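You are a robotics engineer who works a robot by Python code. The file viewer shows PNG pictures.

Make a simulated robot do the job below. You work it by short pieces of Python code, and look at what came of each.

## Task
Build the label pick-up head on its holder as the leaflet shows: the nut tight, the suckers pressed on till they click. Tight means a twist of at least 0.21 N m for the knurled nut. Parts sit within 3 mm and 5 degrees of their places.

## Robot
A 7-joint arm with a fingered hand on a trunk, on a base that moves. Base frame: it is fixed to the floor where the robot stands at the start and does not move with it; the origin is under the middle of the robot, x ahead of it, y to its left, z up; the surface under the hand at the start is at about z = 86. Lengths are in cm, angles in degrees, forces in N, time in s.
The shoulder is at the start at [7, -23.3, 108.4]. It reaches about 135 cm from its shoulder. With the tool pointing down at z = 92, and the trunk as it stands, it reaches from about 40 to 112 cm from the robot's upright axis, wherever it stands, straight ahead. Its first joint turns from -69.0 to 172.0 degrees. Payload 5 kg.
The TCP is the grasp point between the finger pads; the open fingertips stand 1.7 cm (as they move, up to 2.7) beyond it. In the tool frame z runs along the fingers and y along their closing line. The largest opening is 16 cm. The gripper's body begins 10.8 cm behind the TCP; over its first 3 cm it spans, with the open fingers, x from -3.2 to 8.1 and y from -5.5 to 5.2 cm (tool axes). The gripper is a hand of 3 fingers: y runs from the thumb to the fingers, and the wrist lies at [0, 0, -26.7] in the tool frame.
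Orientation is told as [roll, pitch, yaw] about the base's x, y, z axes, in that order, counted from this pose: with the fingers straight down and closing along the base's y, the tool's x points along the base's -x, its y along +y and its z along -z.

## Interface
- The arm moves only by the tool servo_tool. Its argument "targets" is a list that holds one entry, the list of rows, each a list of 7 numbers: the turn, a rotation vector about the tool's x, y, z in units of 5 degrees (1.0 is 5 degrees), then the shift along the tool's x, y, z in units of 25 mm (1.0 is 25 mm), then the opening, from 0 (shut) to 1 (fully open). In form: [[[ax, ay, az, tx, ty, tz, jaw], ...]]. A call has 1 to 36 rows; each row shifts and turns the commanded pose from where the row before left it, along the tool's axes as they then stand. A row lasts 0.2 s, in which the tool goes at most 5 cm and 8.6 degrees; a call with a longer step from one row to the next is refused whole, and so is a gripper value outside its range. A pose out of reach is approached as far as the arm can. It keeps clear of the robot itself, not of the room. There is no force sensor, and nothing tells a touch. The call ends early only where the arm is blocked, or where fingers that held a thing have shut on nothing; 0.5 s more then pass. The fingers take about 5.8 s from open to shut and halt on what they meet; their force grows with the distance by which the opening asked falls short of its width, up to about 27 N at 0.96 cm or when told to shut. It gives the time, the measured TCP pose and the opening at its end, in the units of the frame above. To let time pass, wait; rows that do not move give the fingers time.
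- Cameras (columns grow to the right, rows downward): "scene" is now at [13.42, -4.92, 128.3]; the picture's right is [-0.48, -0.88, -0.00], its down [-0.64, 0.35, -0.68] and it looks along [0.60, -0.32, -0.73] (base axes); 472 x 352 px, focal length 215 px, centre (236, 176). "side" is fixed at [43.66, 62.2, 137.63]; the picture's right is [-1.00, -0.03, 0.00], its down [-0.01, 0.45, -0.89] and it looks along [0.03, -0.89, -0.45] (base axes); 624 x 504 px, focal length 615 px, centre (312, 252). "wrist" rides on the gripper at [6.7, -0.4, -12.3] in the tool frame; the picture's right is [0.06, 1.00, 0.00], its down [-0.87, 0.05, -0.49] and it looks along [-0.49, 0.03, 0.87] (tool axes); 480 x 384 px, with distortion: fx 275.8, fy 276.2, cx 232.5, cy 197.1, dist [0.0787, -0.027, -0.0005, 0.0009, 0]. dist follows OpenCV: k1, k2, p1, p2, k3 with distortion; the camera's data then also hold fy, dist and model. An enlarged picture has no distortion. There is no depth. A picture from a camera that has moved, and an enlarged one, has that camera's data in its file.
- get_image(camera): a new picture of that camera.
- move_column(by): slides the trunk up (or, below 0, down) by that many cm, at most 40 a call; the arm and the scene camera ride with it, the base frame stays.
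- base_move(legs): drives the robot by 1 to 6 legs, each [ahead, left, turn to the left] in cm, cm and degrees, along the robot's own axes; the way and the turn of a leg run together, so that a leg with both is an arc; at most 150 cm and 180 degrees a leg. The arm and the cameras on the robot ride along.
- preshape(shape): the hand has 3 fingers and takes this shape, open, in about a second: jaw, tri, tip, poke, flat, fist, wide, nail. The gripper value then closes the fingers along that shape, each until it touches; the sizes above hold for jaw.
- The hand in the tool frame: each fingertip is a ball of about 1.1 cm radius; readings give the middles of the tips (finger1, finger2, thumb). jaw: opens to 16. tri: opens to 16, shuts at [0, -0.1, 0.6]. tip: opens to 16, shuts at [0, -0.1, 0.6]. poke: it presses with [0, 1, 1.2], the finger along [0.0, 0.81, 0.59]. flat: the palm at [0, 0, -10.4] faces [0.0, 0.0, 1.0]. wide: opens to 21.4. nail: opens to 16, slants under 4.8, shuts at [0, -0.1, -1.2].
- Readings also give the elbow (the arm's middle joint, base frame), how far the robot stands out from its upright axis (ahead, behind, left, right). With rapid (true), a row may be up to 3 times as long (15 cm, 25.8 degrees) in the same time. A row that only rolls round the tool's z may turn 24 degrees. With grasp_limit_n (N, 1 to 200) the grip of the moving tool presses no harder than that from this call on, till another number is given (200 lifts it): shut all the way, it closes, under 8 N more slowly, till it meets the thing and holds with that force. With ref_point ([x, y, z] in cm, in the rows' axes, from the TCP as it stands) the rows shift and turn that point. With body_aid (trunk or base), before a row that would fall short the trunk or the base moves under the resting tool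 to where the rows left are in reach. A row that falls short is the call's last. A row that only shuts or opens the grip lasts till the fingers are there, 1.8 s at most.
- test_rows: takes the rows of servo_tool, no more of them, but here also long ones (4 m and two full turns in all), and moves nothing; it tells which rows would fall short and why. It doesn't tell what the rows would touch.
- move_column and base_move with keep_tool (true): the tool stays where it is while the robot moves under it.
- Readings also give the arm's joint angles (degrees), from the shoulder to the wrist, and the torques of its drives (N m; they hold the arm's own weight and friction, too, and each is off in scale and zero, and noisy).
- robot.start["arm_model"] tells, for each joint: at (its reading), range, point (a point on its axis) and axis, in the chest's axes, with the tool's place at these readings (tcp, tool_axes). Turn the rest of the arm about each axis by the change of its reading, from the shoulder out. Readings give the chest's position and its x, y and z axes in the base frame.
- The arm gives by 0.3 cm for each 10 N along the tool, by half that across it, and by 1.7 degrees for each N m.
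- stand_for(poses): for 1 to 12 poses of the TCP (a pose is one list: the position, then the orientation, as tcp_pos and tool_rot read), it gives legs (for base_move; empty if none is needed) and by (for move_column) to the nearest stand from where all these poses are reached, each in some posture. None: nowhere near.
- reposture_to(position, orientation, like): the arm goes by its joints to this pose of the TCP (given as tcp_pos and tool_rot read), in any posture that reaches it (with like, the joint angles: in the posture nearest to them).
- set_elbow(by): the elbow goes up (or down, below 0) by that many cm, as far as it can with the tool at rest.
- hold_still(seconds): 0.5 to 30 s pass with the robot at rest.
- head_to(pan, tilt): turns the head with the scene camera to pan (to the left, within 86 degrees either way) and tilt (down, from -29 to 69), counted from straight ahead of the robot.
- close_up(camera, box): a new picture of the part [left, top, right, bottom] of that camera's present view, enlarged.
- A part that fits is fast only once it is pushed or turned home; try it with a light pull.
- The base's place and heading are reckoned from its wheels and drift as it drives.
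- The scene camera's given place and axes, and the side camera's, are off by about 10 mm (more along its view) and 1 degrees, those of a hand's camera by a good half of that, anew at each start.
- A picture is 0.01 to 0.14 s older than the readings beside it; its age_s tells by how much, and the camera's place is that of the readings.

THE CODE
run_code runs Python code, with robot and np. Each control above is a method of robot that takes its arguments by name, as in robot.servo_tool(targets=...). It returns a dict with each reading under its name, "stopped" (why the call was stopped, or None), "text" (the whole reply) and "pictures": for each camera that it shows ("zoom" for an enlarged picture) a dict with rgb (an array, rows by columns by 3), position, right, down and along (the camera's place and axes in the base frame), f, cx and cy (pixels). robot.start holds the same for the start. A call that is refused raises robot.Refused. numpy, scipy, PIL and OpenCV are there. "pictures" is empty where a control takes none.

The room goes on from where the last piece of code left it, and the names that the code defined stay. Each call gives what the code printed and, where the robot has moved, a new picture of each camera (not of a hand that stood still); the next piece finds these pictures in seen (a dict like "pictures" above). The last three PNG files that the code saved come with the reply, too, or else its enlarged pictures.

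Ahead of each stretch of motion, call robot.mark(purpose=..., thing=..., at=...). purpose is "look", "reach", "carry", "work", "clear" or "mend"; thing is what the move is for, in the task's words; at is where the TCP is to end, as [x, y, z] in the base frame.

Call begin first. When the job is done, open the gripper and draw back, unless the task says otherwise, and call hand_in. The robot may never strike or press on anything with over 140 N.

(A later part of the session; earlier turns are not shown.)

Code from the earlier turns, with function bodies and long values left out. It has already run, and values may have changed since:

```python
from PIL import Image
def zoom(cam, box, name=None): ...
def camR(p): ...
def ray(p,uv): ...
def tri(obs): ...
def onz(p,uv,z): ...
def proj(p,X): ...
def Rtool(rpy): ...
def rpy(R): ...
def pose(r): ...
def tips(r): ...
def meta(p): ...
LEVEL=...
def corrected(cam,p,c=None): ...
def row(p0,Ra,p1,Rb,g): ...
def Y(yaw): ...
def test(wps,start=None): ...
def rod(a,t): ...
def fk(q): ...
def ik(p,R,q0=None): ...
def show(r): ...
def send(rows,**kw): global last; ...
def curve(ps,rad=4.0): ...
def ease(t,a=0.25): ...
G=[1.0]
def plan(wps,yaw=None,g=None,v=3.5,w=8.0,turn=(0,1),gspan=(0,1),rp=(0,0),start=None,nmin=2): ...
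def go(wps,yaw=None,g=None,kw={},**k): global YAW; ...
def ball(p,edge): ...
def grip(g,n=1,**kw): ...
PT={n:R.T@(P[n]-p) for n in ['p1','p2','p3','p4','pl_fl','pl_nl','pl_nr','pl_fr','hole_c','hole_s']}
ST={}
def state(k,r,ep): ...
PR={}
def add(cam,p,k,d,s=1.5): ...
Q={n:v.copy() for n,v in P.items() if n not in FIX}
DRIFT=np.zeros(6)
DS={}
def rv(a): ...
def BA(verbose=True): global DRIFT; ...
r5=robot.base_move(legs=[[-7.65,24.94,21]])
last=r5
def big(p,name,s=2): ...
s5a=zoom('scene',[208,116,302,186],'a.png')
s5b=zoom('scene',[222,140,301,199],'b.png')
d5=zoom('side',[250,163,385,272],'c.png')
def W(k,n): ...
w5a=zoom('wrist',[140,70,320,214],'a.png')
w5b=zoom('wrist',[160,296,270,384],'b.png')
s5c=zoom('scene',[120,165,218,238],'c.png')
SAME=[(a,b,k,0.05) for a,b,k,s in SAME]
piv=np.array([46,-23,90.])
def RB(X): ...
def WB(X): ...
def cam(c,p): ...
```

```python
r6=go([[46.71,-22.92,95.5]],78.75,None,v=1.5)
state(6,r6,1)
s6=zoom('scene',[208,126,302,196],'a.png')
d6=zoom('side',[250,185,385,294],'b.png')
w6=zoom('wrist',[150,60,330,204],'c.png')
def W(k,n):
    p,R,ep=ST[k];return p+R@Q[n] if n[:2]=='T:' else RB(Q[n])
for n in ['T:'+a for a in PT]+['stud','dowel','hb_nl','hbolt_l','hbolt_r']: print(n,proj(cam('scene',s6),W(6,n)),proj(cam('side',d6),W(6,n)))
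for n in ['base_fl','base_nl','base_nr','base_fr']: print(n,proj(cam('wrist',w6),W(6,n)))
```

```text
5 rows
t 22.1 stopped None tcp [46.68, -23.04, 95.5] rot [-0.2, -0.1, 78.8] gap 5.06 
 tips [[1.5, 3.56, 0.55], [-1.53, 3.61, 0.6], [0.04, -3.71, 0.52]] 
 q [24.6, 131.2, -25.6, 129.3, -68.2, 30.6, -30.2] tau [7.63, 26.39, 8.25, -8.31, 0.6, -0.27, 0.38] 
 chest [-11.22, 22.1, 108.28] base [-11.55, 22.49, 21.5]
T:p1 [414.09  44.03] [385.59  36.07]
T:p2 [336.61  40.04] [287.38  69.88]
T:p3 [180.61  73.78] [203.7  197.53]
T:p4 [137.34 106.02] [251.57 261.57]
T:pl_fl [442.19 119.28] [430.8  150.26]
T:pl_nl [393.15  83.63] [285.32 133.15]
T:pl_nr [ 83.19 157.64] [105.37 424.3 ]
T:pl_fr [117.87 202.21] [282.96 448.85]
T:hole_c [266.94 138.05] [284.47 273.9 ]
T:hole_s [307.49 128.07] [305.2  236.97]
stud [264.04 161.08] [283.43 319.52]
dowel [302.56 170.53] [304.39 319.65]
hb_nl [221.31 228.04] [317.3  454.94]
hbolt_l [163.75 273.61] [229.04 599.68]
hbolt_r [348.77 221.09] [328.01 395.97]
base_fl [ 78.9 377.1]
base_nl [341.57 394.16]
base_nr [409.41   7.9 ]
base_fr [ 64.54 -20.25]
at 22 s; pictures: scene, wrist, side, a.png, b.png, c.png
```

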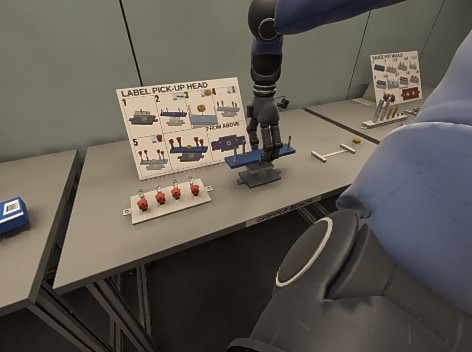

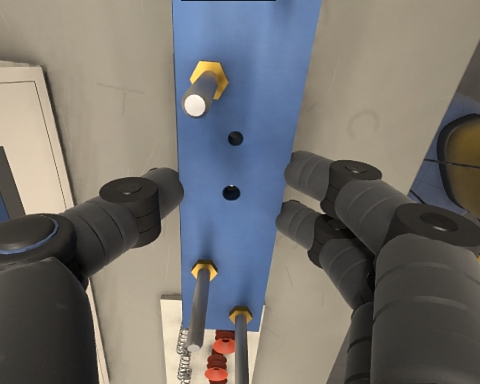

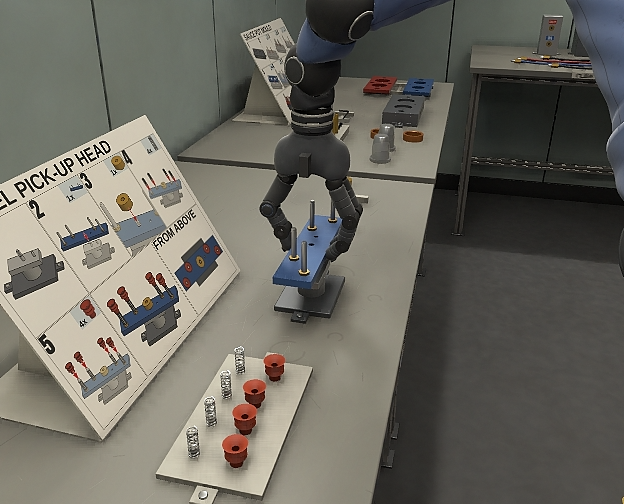

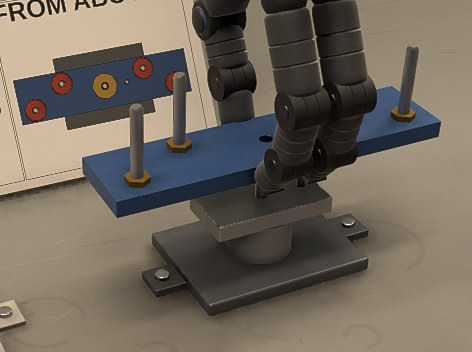

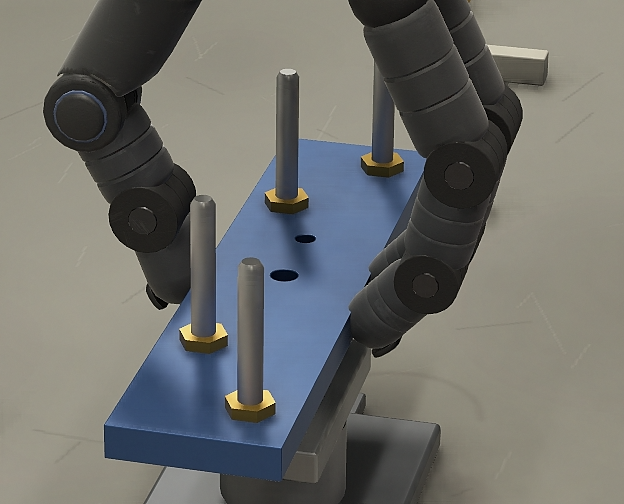

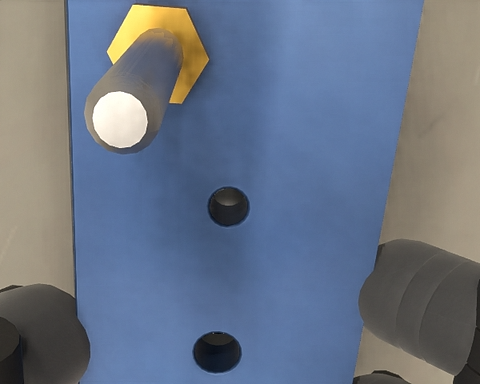

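```python
def rel(ds,g=None,dyaw=None,**kw):
    p,R=pose(last);rows=[]
    for i,d in enumerate(ds):
        S=R if dyaw is None else rv([0,0,dyaw[i]])@R
        rows.append(row(p,R,p+d,S,G[0] if g is None else g));p=p+d;R=S
    r=send(rows,**kw)
    if g is not None: G[0]=g
    show(r);return r
r7=rel([[0.02,0.1,-0.3],[0,0,-0.3],[0,0,-0.3],[0,0,-0.3],[0,0,-0.3]])
w7=zoom('wrist',[150,60,330,204],'c.png')
d7=zoom('side',[250,185,385,294],'b.png')
```

```text
t 23.5 stopped None tcp [46.69, -22.78, 93.86] rot [-0.2, -0.1, 78.8] gap 5.06 
 tips [[1.5, 3.56, 0.55], [-1.53, 3.61, 0.6], [0.04, -3.71, 0.52]] 
 q [24.3, 130.1, -26.4, 129.9, -67.7, 28.9, -29.4] tau [9.71, 26.5, 8.22, -7.96, 0.67, -0.21, 0.46] 
 chest [-11.22, 22.11, 108.28] base [-11.55, 22.49, 21.5]
at 24 s; pictures: scene, wrist, side, c.png, b.png
```

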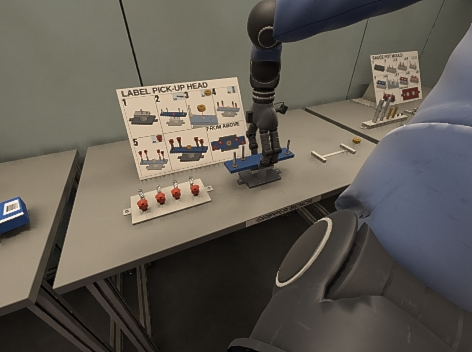

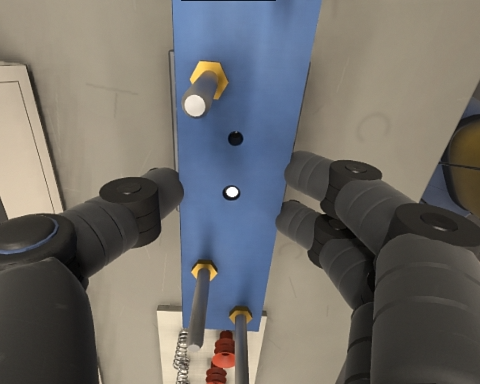

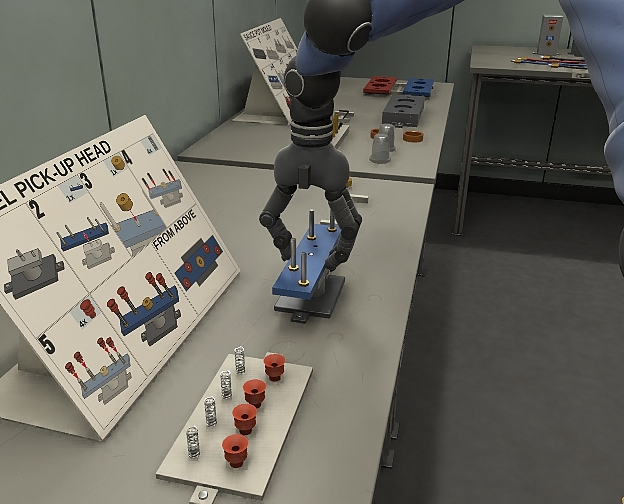

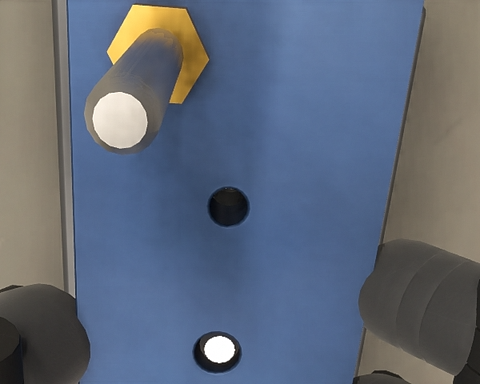

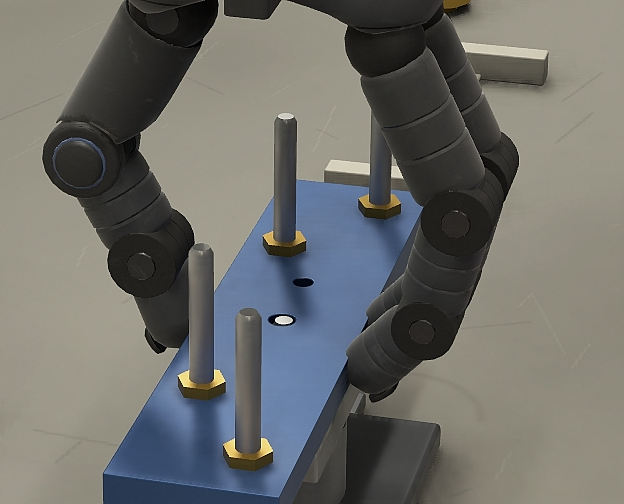

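```python
state(7,r7,1)
add('wrist',w7,7,{'stud':(219.5,349.5)})
add('side',d7,7,{'T:p2':(285.5,116),'T:p3':(201,247),'T:p4':(248,312),'T:pl_nr':(103,474),'T:pl_fr':(279,497),'T:hole_s':(303.5,282.5)})
r8=rel([[-0.03,-0.05,-0.3],[0,0,-0.3],[0,0,-0.3],[0,0,-0.3],[0,0,-0.3]])
w8=zoom('wrist',[150,60,330,204],'c.png')
s8=zoom('scene',[208,126,302,196],'a.png')
```

```text
t 24.8 stopped None tcp [46.8, -22.92, 92.37] rot [-0.1, -0.1, 78.8] gap 5.06 
 tips [[1.5, 3.56, 0.55], [-1.53, 3.61, 0.6], [0.04, -3.71, 0.52]] 
 q [24.3, 129.1, -27.4, 130.4, -67.2, 27.4, -29.1] tau [9.59, 27.83, 8.56, -7.4, 0.88, -0.16, 0.36] 
 chest [-11.21, 22.1, 108.28] base [-11.55, 22.49, 21.5]
at 25 s; pictures: scene, wrist, side, c.png, a.png
```

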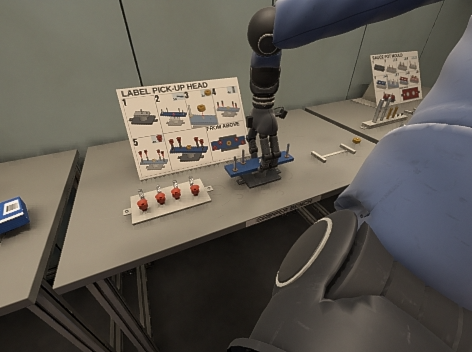

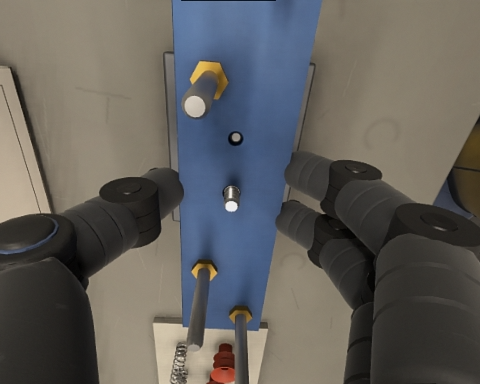

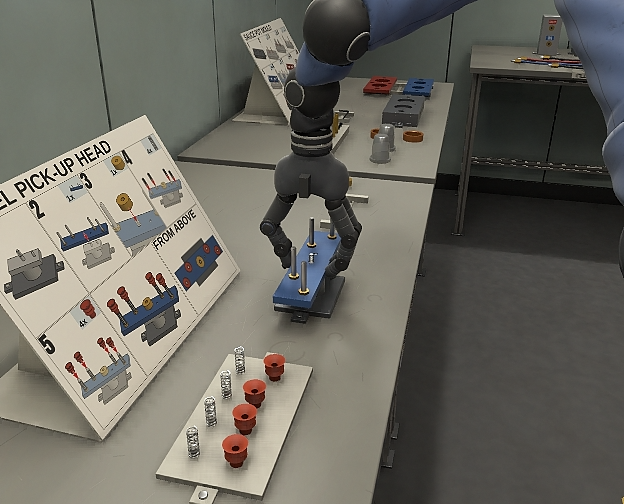

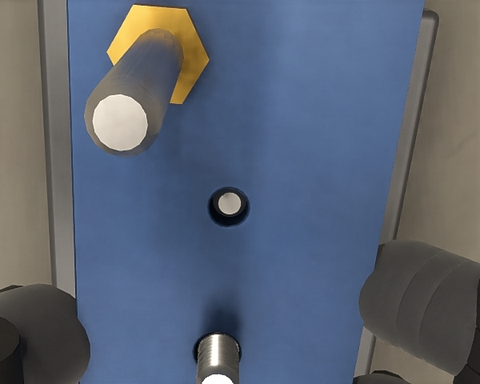

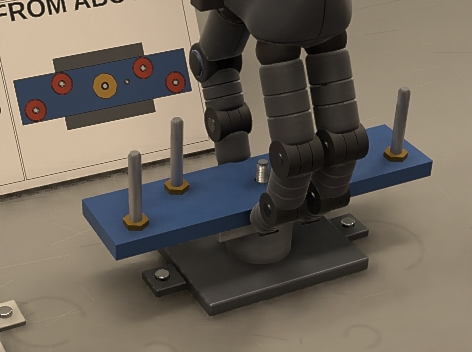

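```python
state(8,r8,1)
add('wrist',w8,8,{'dowel':(229.5,203),'base_nr':(437,12)})
CMD=[np.array([46.70,-22.87,92.5]),Y(78.75)]
_send=send
def send(rows,**kw):
    r=_send(rows,**kw)
    p,R=CMD;ref=np.array(kw.get('ref_point',[0,0,0]),float)
    for a in rows:
        c=p+R@ref+R@np.array(a[3:6])*2.5;R=R@rv(np.array(a[:3])*5);p=c-R@ref
    CMD[:]=[p,R]
    if r['stopped']: CMD[:]=pose(r);print('STOPPED',r['text'])
    print('cmd',CMD[0],rpy(CMD[1]))
    return r
_plan=plan
def plan(*a,**k):
    k.setdefault('start',tuple(CMD));return _plan(*a,**k)
robot.mark(purpose='clear',thing='blue plate',at=[46.7,-22.9,101])
grip(0.43)
robot.mark(purpose='reach',thing='knurled nut',at=[40.6,-73.0,88.2])
r9=go([[46.7,-22.87,102.5],[42.5,-58,102],[40.6,-73.04,95]],110,0.32,turn=(0.3,1),gspan=(0.35,1),v=4.5)
w9=zoom('wrist',[175,80,295,176],'a.png');print(proj(cam('wrist',w9),RB(Q['nut'])))
d9=zoom('side',[260,200,385,301],'b.png')
```

```text
cmd [ 46.7  -22.87  92.5 ] [ 0.    0.   78.75]
t 26.0 stopped None tcp [46.65, -23.04, 92.51] rot [-0.2, -0.1, 78.8] gap 6.82 
 tips [[1.56, 4.52, 0.64], [-1.42, 4.52, 0.58], [0.03, -4.52, 0.5]] 
 q [24.4, 129.2, -27.5, 130.4, -67.2, 27.3, -29.1] tau [6.71, 25.03, 6.79, -6.71, 0.71, -0.2, 0.41] 
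 chest [-11.25, 22.14, 108.28] base [-11.55, 22.49, 21.5]
cmd [ 40.6  -73.04  95.  ] [  0.   0. 110.]
18 rows
t 30.7 stopped None tcp [40.63, -72.94, 95.2] rot [0.1, 0.1, 109.8] gap 5.09 
 tips [[1.53, 3.64, 0.66], [-1.54, 3.55, 0.63], [-0.01, -3.71, 0.43]] 
 q [20.9, 132.5, -67.1, 78.7, -58.6, 45.2, -119.1] tau [-5.11, 37.28, 4.57, -11.07, 0.54, -0.18, 0.3] 
 chest [-11.34, 21.89, 108.26] base [-11.55, 22.49, 21.5]
[234.86 274.2 ]
at 31 s; pictures: scene, wrist, side, a.png, b.png
```

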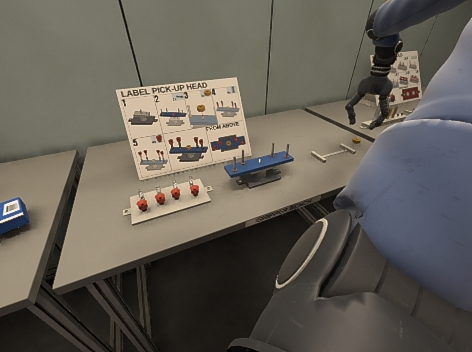

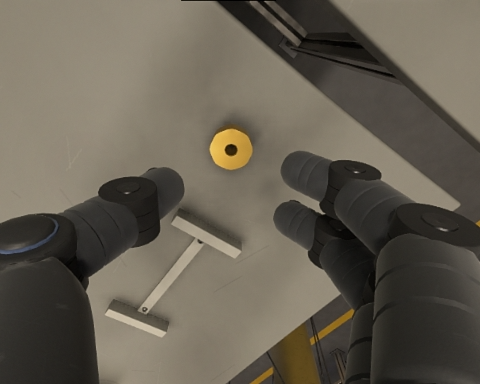

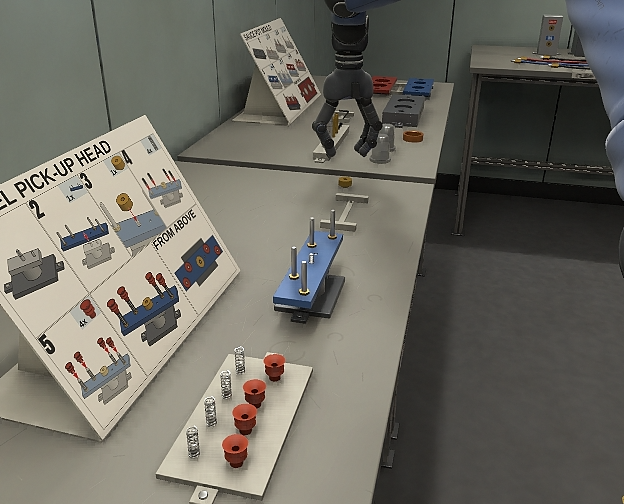

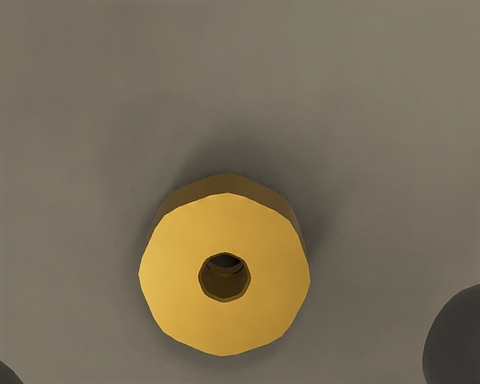

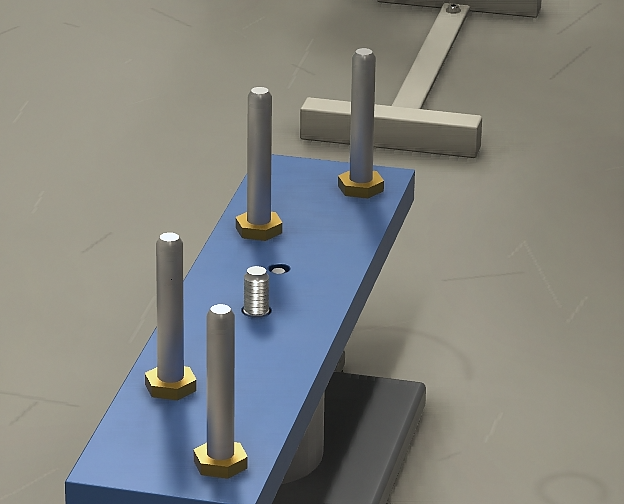

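```python
state(9,r9,1)
add('wrist',w9,9,{'nut':(224.5,276.5)})
add('side',d9,9,{'q1':(363.5,51.5),'q2':(260,90.5),'q3':(169.5,237),'q4':(220.5,309.5),'stud':(257,270.5)})
for i in '1234': Q['q'+i]=WB(W(8,'T:p'+i));SAME.append(('T:p'+i,'q'+i,8,0.06))
LEVEL.append(['q1','q2','q3','q4'])
s9=zoom('scene',[218,134,297,193],'a.png');big(s9,'a.png')
dn=zoom('side',[295,120,399,204],'b.png')
for n in ['q1','q2','q3','q4','stud']: print(n,2*proj(cam('scene',s9),RB(Q[n]))+.5)
print([proj(cam('side',dn),t) for t in tips(r9)])
```

```text
q1 [840.22 115.83]
q2 [661.08 105.97]
q3 [299.43 190.12]
q4 [199.   270.09]
stud [505.11 288.6 ]
[array([379.59, 170.66]), array([407.12, 193.81]), array([213.37, 193.76])]
at 31 s; pictures: a.png, b.png
```

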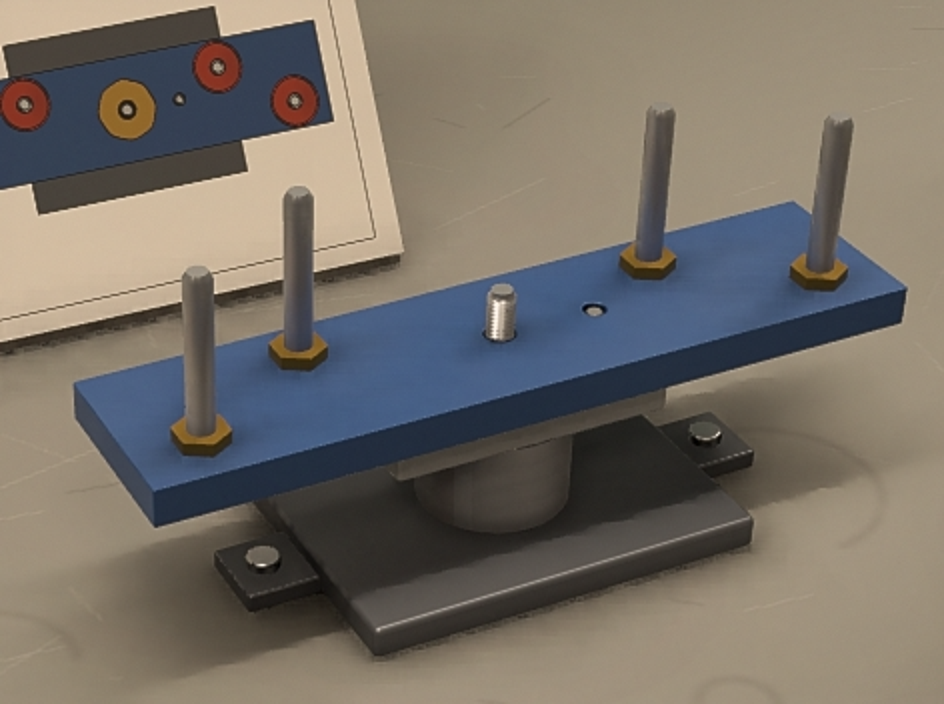

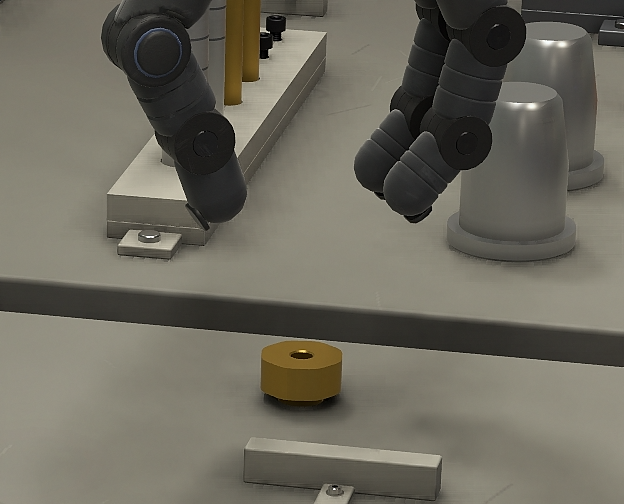

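```python
h=lambda u,v:((u-.5)/2,(v-.5)/2)
add('scene',s9,9,{'q1':h(838,118),'q2':h(660,107),'q3':h(298,191),'q4':h(197.5,271),'stud':h(502,290),'hbolt_l':h(262.5,555),'hbolt_r':h(705,431)},1)
add('side',dn,9,{'nut':(301.5,354)})
for n,t in zip(['f1','f2','th'],r9['fingertips']): PR[f'T:{n}_9']=(np.array(t),0.06);Q[f'T:{n}_9']=np.array(t)
add('side',dn,9,{'T:f1_9':(381,166),'T:f2_9':(410,189),'T:th_9':(219,193)},3)
BA()
for n in ['nut','stud','q1','q2','q3','q4','tr_nl']: print(n,RB(Q[n]))
N=RB(Q['nut']);print(onz(cam('wrist',w9),(224.5,276.5),N[2]))
tgt=N-Y(125)@[0,0.15,0];tgt[2]=88.45
r10=go([tgt],125,None,v=2)
w10=zoom('wrist',[150,125,330,269],'a.png');print(proj(cam('wrist',w10),N))
d10=zoom('side',[295,130,399,214],'b.png')
```

```text
cost 50.66218877290995 {'scene': array([ 0.76, -1.43,  0.07, -0.49,  0.16,  0.55]), 'side': array([-0.07,  0.47, -0.19, -0.27, -0.09, -0.32]), 'wrist': array([-0.75, -0.44, -0.24,  0.19, -0.42, -0.76])} 
drift [ 0.01  0.   -0.75 -0.61 -0.39 -0.02]
0 [ 0.05 -0.   -0.    0.    0.01  0.02  0.03 -0.06  0.02]
1 [-0.01 -0.   -0.02 -0.02  0.04 -0.03 -0.02 -0.02 -0.01]
2 [ 0.14 -0.03 -0.08 -0.03 -0.08  0.06  0.    0.   -0.  ]
4 [ 0.    0.04  0.03  0.04 -0.01 -0.04  0.    0.    0.  ]
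5 [ 0.15 -0.06  0.04 -0.    0.03 -0.05  0.01  0.03  0.01]
6 [-0.  0.  0. -0. -0.  0.  0.  0.  0.]
7 [ 0.08  0.02 -0.06  0.06  0.01  0.03  0.    0.   -0.  ]
8 [-0.01 -0.08  0.02 -0.04  0.01 -0.01  0.    0.    0.  ]
9 [-0.02  0.03  0.01 -0.01 -0.03  0.02 -0.01  0.03 -0.02]
nut [ 40.72 -72.91  87.92]
stud [ 46.61 -23.05  93.65]
q1 [ 43.42 -32.07  97.33]
q2 [ 46.78 -28.66  97.34]
q3 [ 49.01 -17.9   97.35]
q4 [ 47.28 -13.45  97.34]
tr_nl [49.91 18.16 86.84]
[ 40.74 -72.88  87.92]
cmd [ 40.85 -72.83  88.45] [  0.   0. 125.]
5 rows
t 32.1 stopped None tcp [40.75, -72.7, 88.62] rot [0.1, -0.1, 124.9] gap 5.09 
 tips [[1.53, 3.64, 0.66], [-1.54, 3.55, 0.63], [-0.01, -3.71, 0.43]] 
 q [22.0, 129.9, -70.6, 81.3, -52.5, 41.7, -129.6] tau [-4.3, 37.87, 5.38, -10.41, 0.66, -0.31, 0.36] 
 chest [-11.3, 22.02, 108.16] base [-11.55, 22.49, 21.5]
[233.82 177.43]
at 32 s; pictures: scene, wrist, side, a.png, b.png
```

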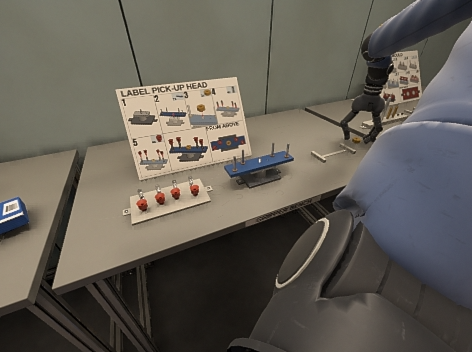

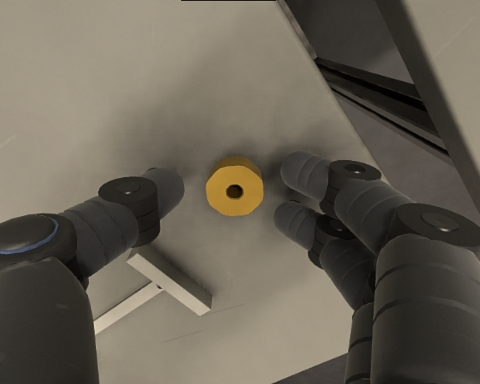

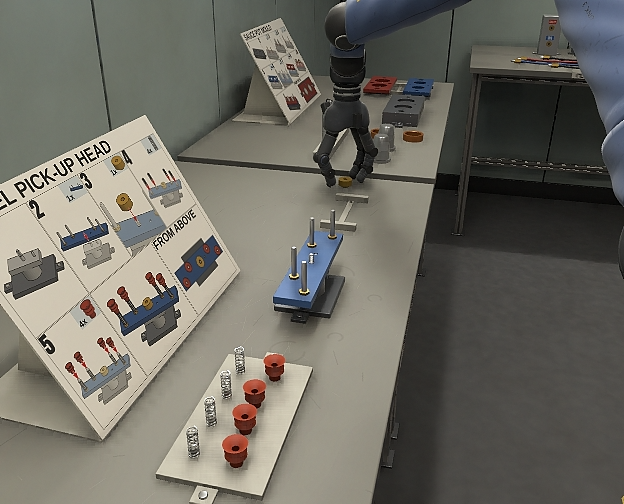

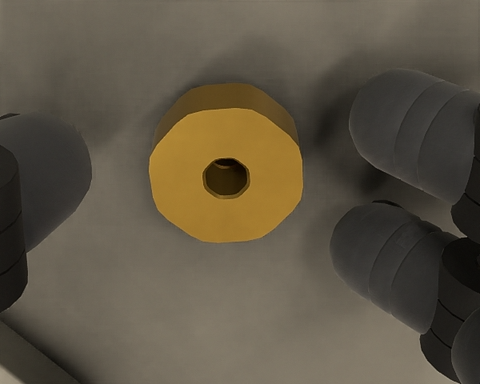

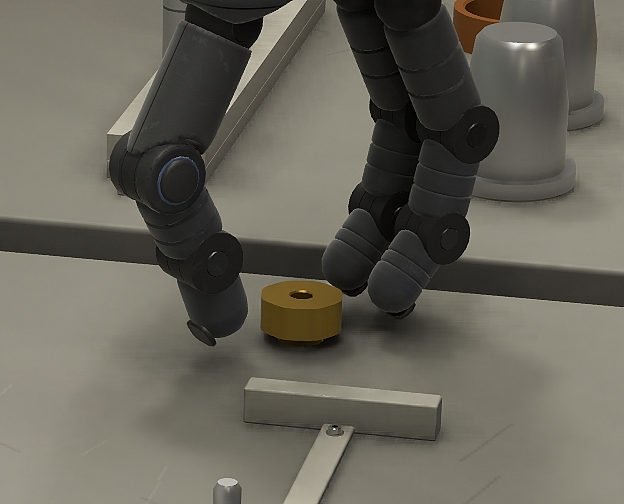

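```python
def intool(X,r=None):
    p,R=pose(last if r is None else r);return R.T@(np.array(X)-p)
state(10,r10,1);add('wrist',w10,10,{'nut':(226.5,178)})
nt=intool(onz(cam('wrist',w10),(226.5,178),N[2]));print(nt)
d=pose(last)[1]@np.array([nt[0],nt[1]-0.15,0]);print(d)
rel([[d[0],d[1],-0.3],[0,0,-0.24]])
r11=grip(0.1,grasp_limit_n=14)
w11=zoom('wrist',[150,125,330,269],'a.png')
d11=zoom('side',[295,130,399,214],'b.png')
```

```text
[ 0.14 -0.01  0.7 ]
[ 0.21 -0.02 -0.  ]
cmd [ 41.06 -72.85  87.91] [  0.   0. 125.]
t 32.7 stopped None tcp [41.09, -72.88, 87.83] rot [0.1, -0.2, 124.7] gap 5.09 
 tips [[1.53, 3.64, 0.66], [-1.54, 3.55, 0.63], [-0.01, -3.71, 0.43]] 
 q [22.1, 129.4, -70.8, 81.1, -52.2, 41.4, -129.3] tau [-3.97, 38.21, 5.16, -10.08, 0.64, -0.32, 0.35] 
 chest [-11.31, 22.01, 108.16] base [-11.55, 22.49, 21.5]
cmd [ 41.06 -72.85  87.91] [  0.   0. 125.]
t 34.2 stopped None tcp [41.09, -72.88, 87.83] rot [0.1, -0.1, 124.7] gap 2.3 
 tips [[1.52, 1.93, 0.49], [-1.48, 2.4, 0.57], [-0.01, -2.13, 0.43]] 
 q [22.1, 129.4, -70.8, 81.2, -52.2, 41.4, -129.3] tau [-3.6, 37.9, 5.06, -10.61, 0.61, -0.25, 0.34] 
 chest [-11.31, 22.01, 108.16] base [-11.55, 22.49, 21.5]
at 34 s; pictures: scene, wrist, side, a.png, b.png
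```

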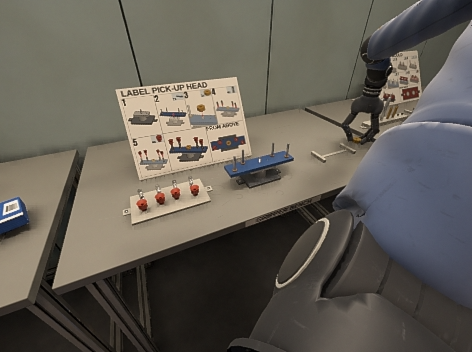

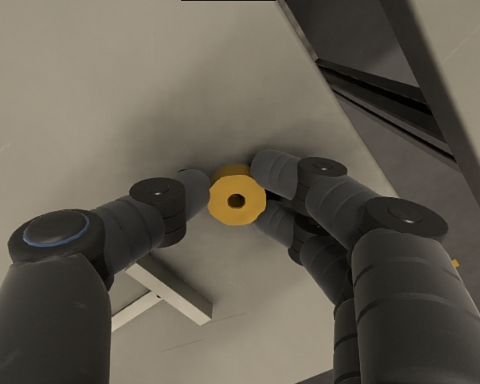

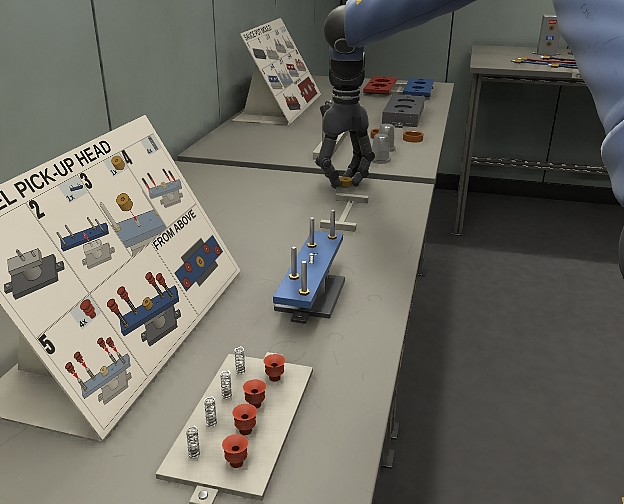

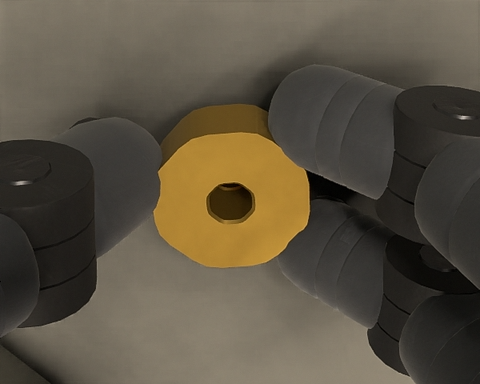

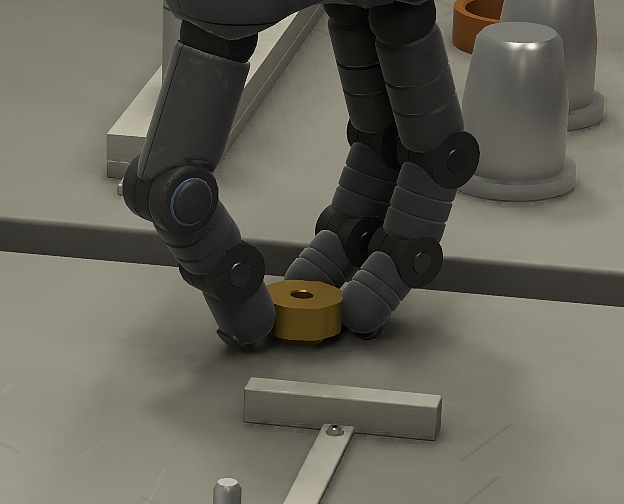

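```python
nt=intool(onz(cam('wrist',w11),(231,202.5),N[2]));print(nt)
S=RB(Q['stud'])
tgt=S-Y(125)@[nt[0],nt[1],0];tgt[2]=99.5
robot.mark(purpose='carry',thing='knurled nut',at=[float(tgt[0]),float(tgt[1]),95.0])
r12=go([[CMD[0][0],CMD[0][1],98],[44,-45,103.5],[tgt[0],tgt[1],103.5],tgt],125,None,v=4.5)
state(12,r12,1)
w12=zoom('wrist',[160,120,310,240],'a.png');print(proj(cam('wrist',w12),S))
d12=zoom('side',[260,190,364,274],'b.png')
s12=zoom('scene',[220,120,299,179],'c.png');big(s12,'c.png')
```

```text
[-0.2   0.34 -0.09]
cmd [ 47.   -23.02  99.5 ] [  0.   0. 125.]
19 rows
t 38.3 stopped None tcp [46.81, -22.96, 99.62] rot [0.2, -0.1, 124.7] gap 2.3 
 tips [[1.54, 1.94, 0.45], [-1.48, 2.4, 0.57], [0.0, -2.05, 0.39]] 
 q [23.2, 135.0, -23.0, 127.3, -68.1, 35.4, -77.8] tau [7.5, 24.6, 6.71, -9.05, 0.75, -0.2, 0.33] 
 chest [-11.37, 22.12, 108.25] base [-11.55, 22.49, 21.5]
[246.49 112.45]
at 38 s; pictures: scene, wrist, side, a.png, b.png, c.png
```

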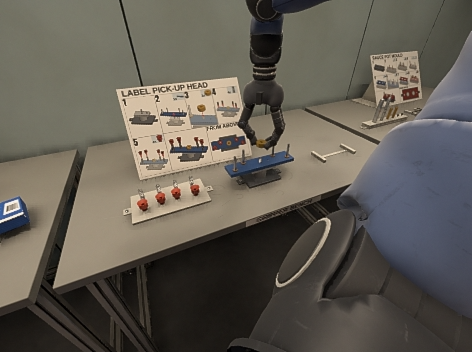

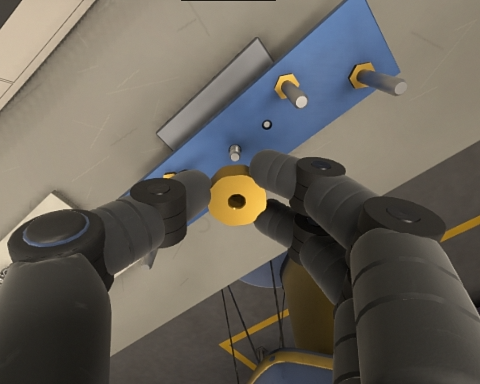

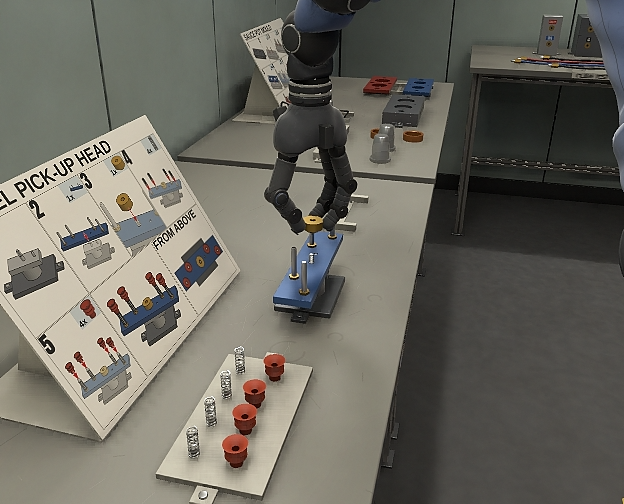

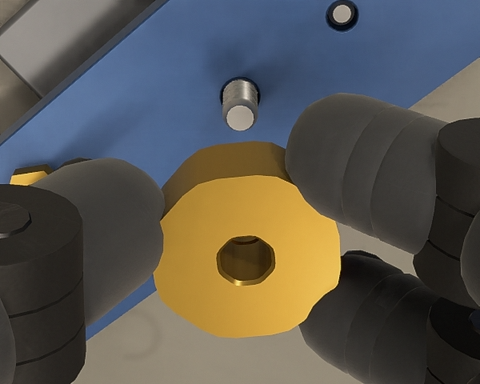

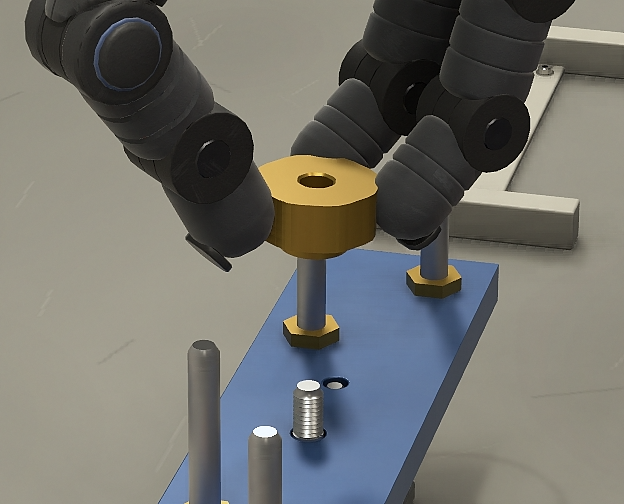

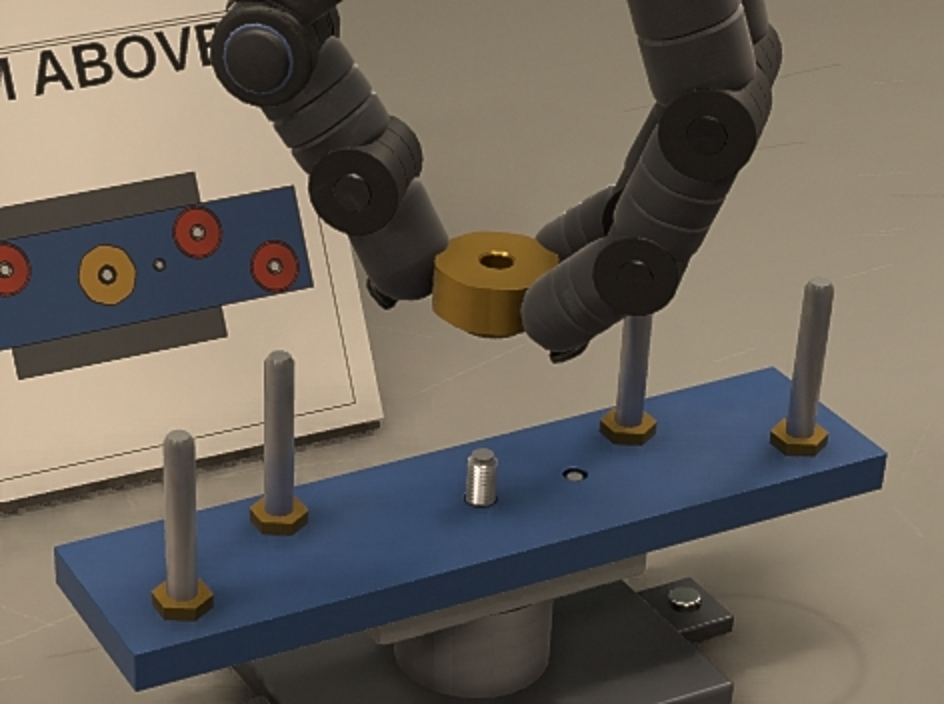

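```python
w12b=zoom('wrist',[275,45,415,157],'a.png')
Q['T:nut']=nt.copy()
add('wrist',w12,12,{'T:nut':(246,261),'stud':(239.5,117.5),'dowel':(341.5,13.5)})
add('side',d12,12,{'T:nut':(317.5,180),'stud':(308,385),'q3':(203.5,345),'q4':(265,431.5)},1)
add('scene',s12,12,{'T:nut':h(496,260),'stud':h(483,454),'q1':h(819,282),'q3':h(279,355.5),'q4':h(178.5,435.5)},1)
BA()
S=RB(Q['stud']);nt=Q['T:nut'];print(S,nt)
def truepose(k):
    p,R,ep=ST[k];return p+DS[k][3:6],rv(DS[k][:3])@R
p,R=truepose(12);print('nut now',p+R@nt,'err',S-(p+R@nt))
for n in ['q1','q2']: print(proj(cam('wrist',w12b),RB(Q[n])))
```

```text
cost 55.07607645194088 {'scene': array([ 0.76, -1.46,  0.04, -0.47,  0.19,  0.54]), 'side': array([-0.07,  0.43, -0.19, -0.19, -0.07, -0.32]), 'wrist': array([-0.73, -0.45, -0.28,  0.21, -0.4 , -0.74])} 
drift [ 0.01  0.   -0.74 -0.63 -0.43 -0.03]
0 [ 0.05 -0.    0.    0.01  0.01  0.02  0.03 -0.04  0.02]
1 [ 0.   -0.   -0.01 -0.02  0.04 -0.03 -0.02 -0.01 -0.01]
2 [ 0.14 -0.03 -0.08 -0.03 -0.06  0.06  0.   -0.   -0.  ]
4 [-0.01  0.04  0.03  0.05 -0.02 -0.03  0.   -0.   -0.  ]
5 [ 0.16 -0.06  0.05  0.01  0.05 -0.05  0.02  0.01  0.01]
6 [-0.  0.  0. -0. -0.  0.  0.  0. -0.]
7 [ 0.08  0.02 -0.06  0.07  0.06  0.05  0.   -0.    0.  ]
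8 [-0.01 -0.09  0.03 -0.02  0.02 -0.    0.   -0.   -0.  ]
9 [ 0.   -0.    0.01  0.03  0.01  0.02 -0.01  0.02 -0.02]
10 [-0.    0.   -0.   -0.04 -0.04 -0.   -0.    0.   -0.  ]
12 [-0.04  0.03 -0.02 -0.04 -0.07 -0.02 -0.02  0.01 -0.  ]
[ 46.61 -22.97  93.66] [-0.33  0.21  0.03]
nut now [ 46.41 -22.88  99.58] err [ 0.2  -0.09 -5.92]
[432.61 142.15]
[ 99.36 183.24]
at 38 s; pictures: a.png
```

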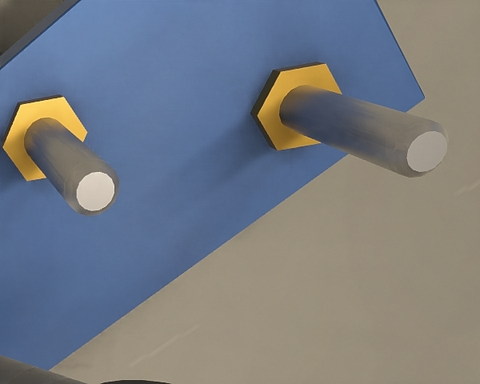

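```python
add('wrist',w12b,12,{'q1':(427,151),'q2':(95.5,191)})
r13=go([[47.0,-23.08,95.95]],125,None,v=1.2)
state(13,r13,1)
d13=zoom('side',[260,200,364,284],'b.png')
s13=zoom('scene',[220,130,299,189],'c.png');big(s13,'c.png')
X=W(13,'T:nut');print(X,proj(cam('side',d13),X),2*proj(cam('scene',s13),X)+.5,2*proj(cam('scene',s13),S)+.5)
```

```text
cmd [ 47.   -23.08  95.95] [  0.   0. 125.]
4 rows
t 39.6 stopped None tcp [46.94, -22.96, 95.83] rot [0.1, -0.2, 124.7] gap 2.3 
 tips [[1.54, 1.94, 0.45], [-1.48, 2.4, 0.57], [0.0, -2.05, 0.39]] 
 q [23.2, 132.5, -25.3, 128.8, -66.9, 31.5, -76.4] tau [6.48, 25.12, 6.71, -7.53, 0.76, -0.3, 0.43] 
 chest [-11.37, 22.12, 108.25] base [-11.55, 22.49, 21.5]
[ 46.58 -22.81  95.8 ] [309.93 254.17] [482.98 268.36] [482.98 335.24]
at 40 s; pictures: scene, wrist, side, b.png, c.png
```

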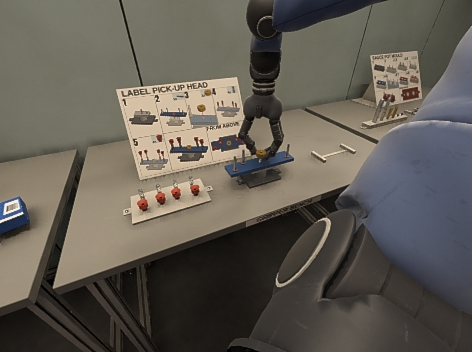

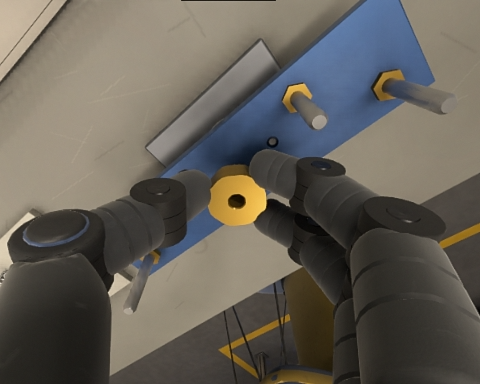

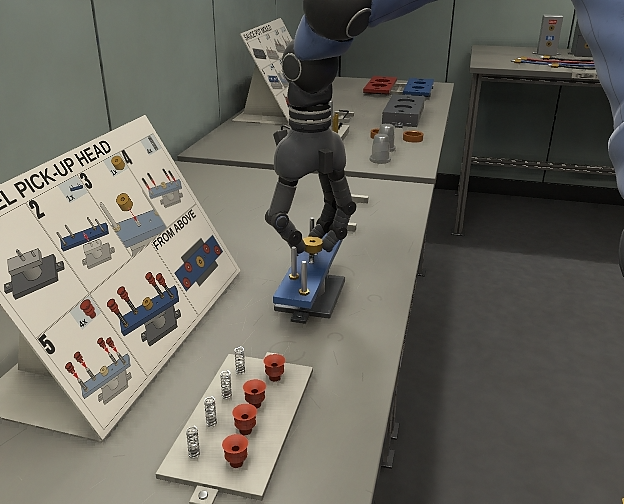

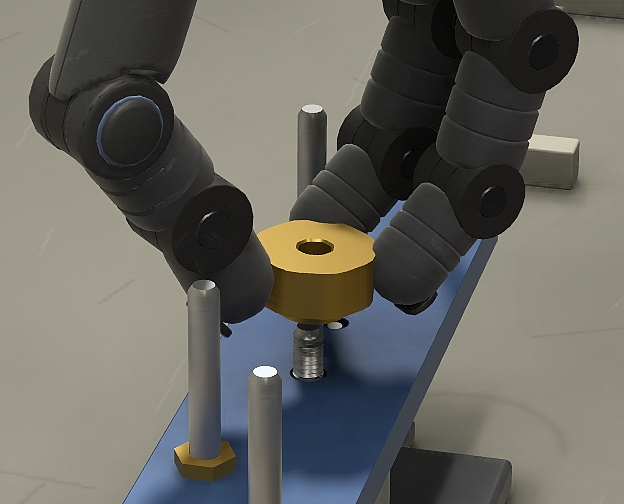

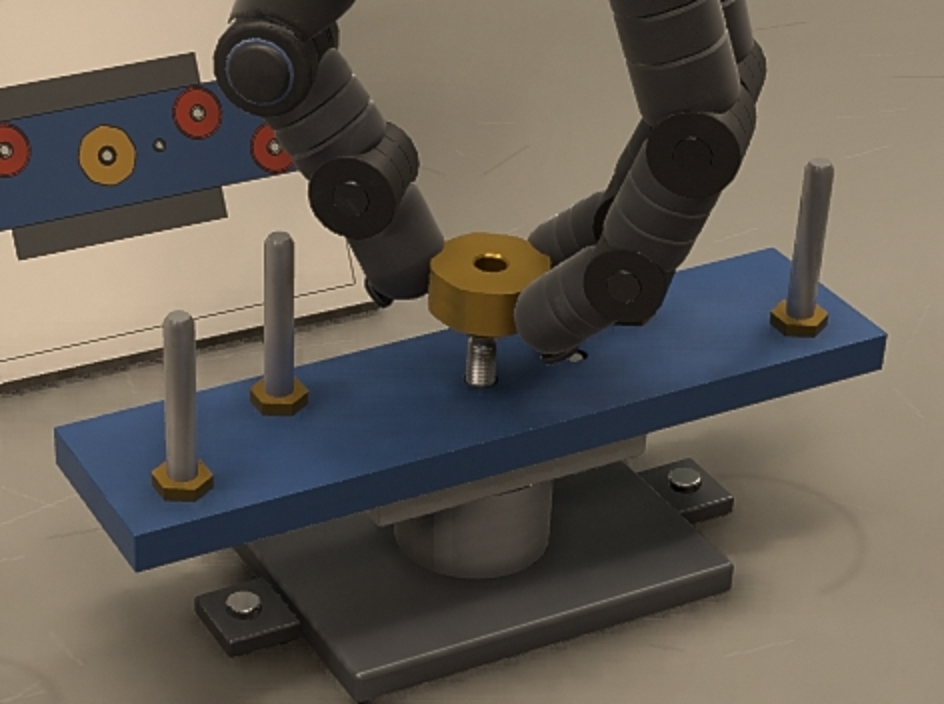

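```python
X,e=tri([(cam('side',d13),(314.5,246.5)),(cam('scene',s13),h(490.5,262.5))]);print(X,e)
S2,e=tri([(cam('side',d12),(308,385)),(cam('scene',s12),h(483,454))]);print(S2,e)
w13=zoom('wrist',[270,60,470,220],'a.png')
for n in ['q1','q2','dowel']: print(proj(cam('wrist',w13),RB(Q[n])))
im=Image.fromarray(d13['rgb']).crop((235,200,395,390)).resize((800,950),Image.BICUBIC).point(lambda v:255*(v/255)**0.6);im.save('b.png')
```

```text
[ 46.47 -22.97  95.96] [0.011572077920634945, 0.011572077920639422]
[ 46.62 -22.99  93.66] [0.0064938783269752835, 0.006493878326979409]
[426.44 107.77]
[125.79 143.36]
[ 13.81 194.64]
at 40 s; pictures: a.png, b.png
```

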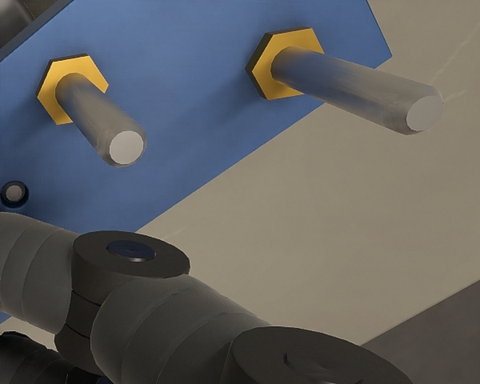

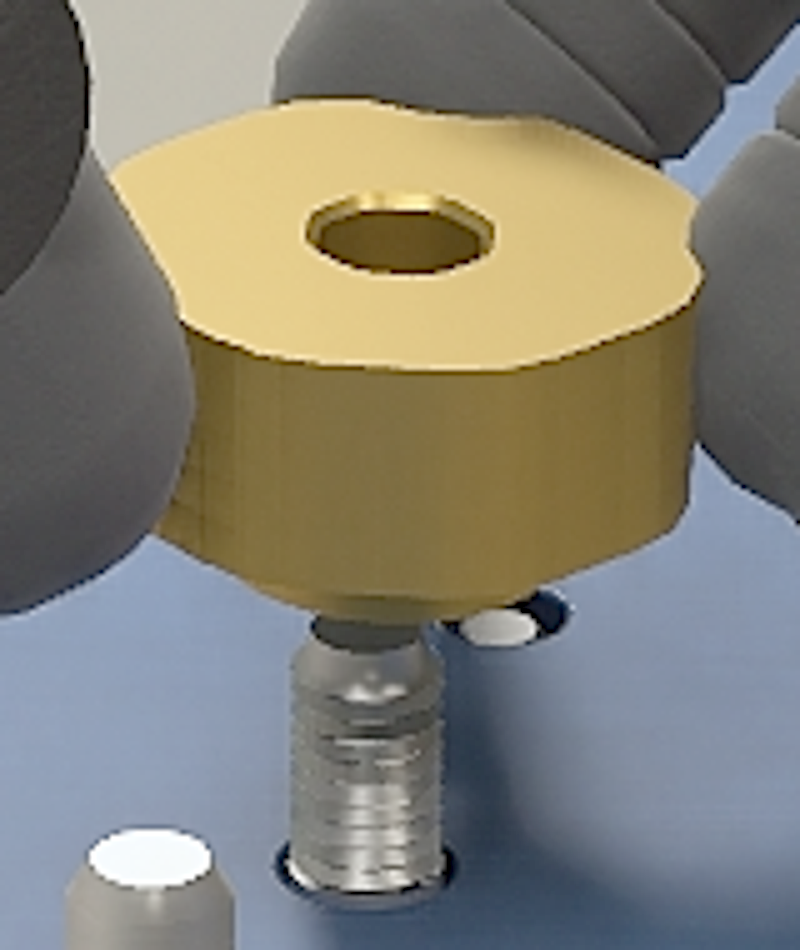

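```python
r14=rel([[0.11,0,-0.2],[0,0,-0.25],[0,0,-0.25],[0,0,-0.25]])
def nutlook():
    global dN,sN,wN
    dN=zoom('side',[260,200,364,284],'b.png')
    sN=zoom('scene',[220,130,299,189]);big(sN,'c.png')
    wN=zoom('wrist',[160,120,310,240],'a.png')
nutlook()
```

```text
cmd [ 47.11 -23.08  95.  ] [  0.   0. 125.]
t 40.8 stopped None tcp [47.13, -23.01, 95.06] rot [0.1, -0.1, 124.7] gap 2.27 
 tips [[1.54, 1.94, 0.45], [-1.44, 2.28, 0.67], [-0.09, -2.23, 0.59]] 
 q [22.9, 131.8, -25.8, 128.9, -66.6, 30.5, -76.2] tau [7.86, 26.53, 7.36, -7.41, 0.76, -0.3, 0.36] 
 chest [-11.37, 22.12, 108.24] base [-11.55, 22.49, 21.5]
at 41 s; pictures: scene, wrist, side, b.png, c.png, a.png
```

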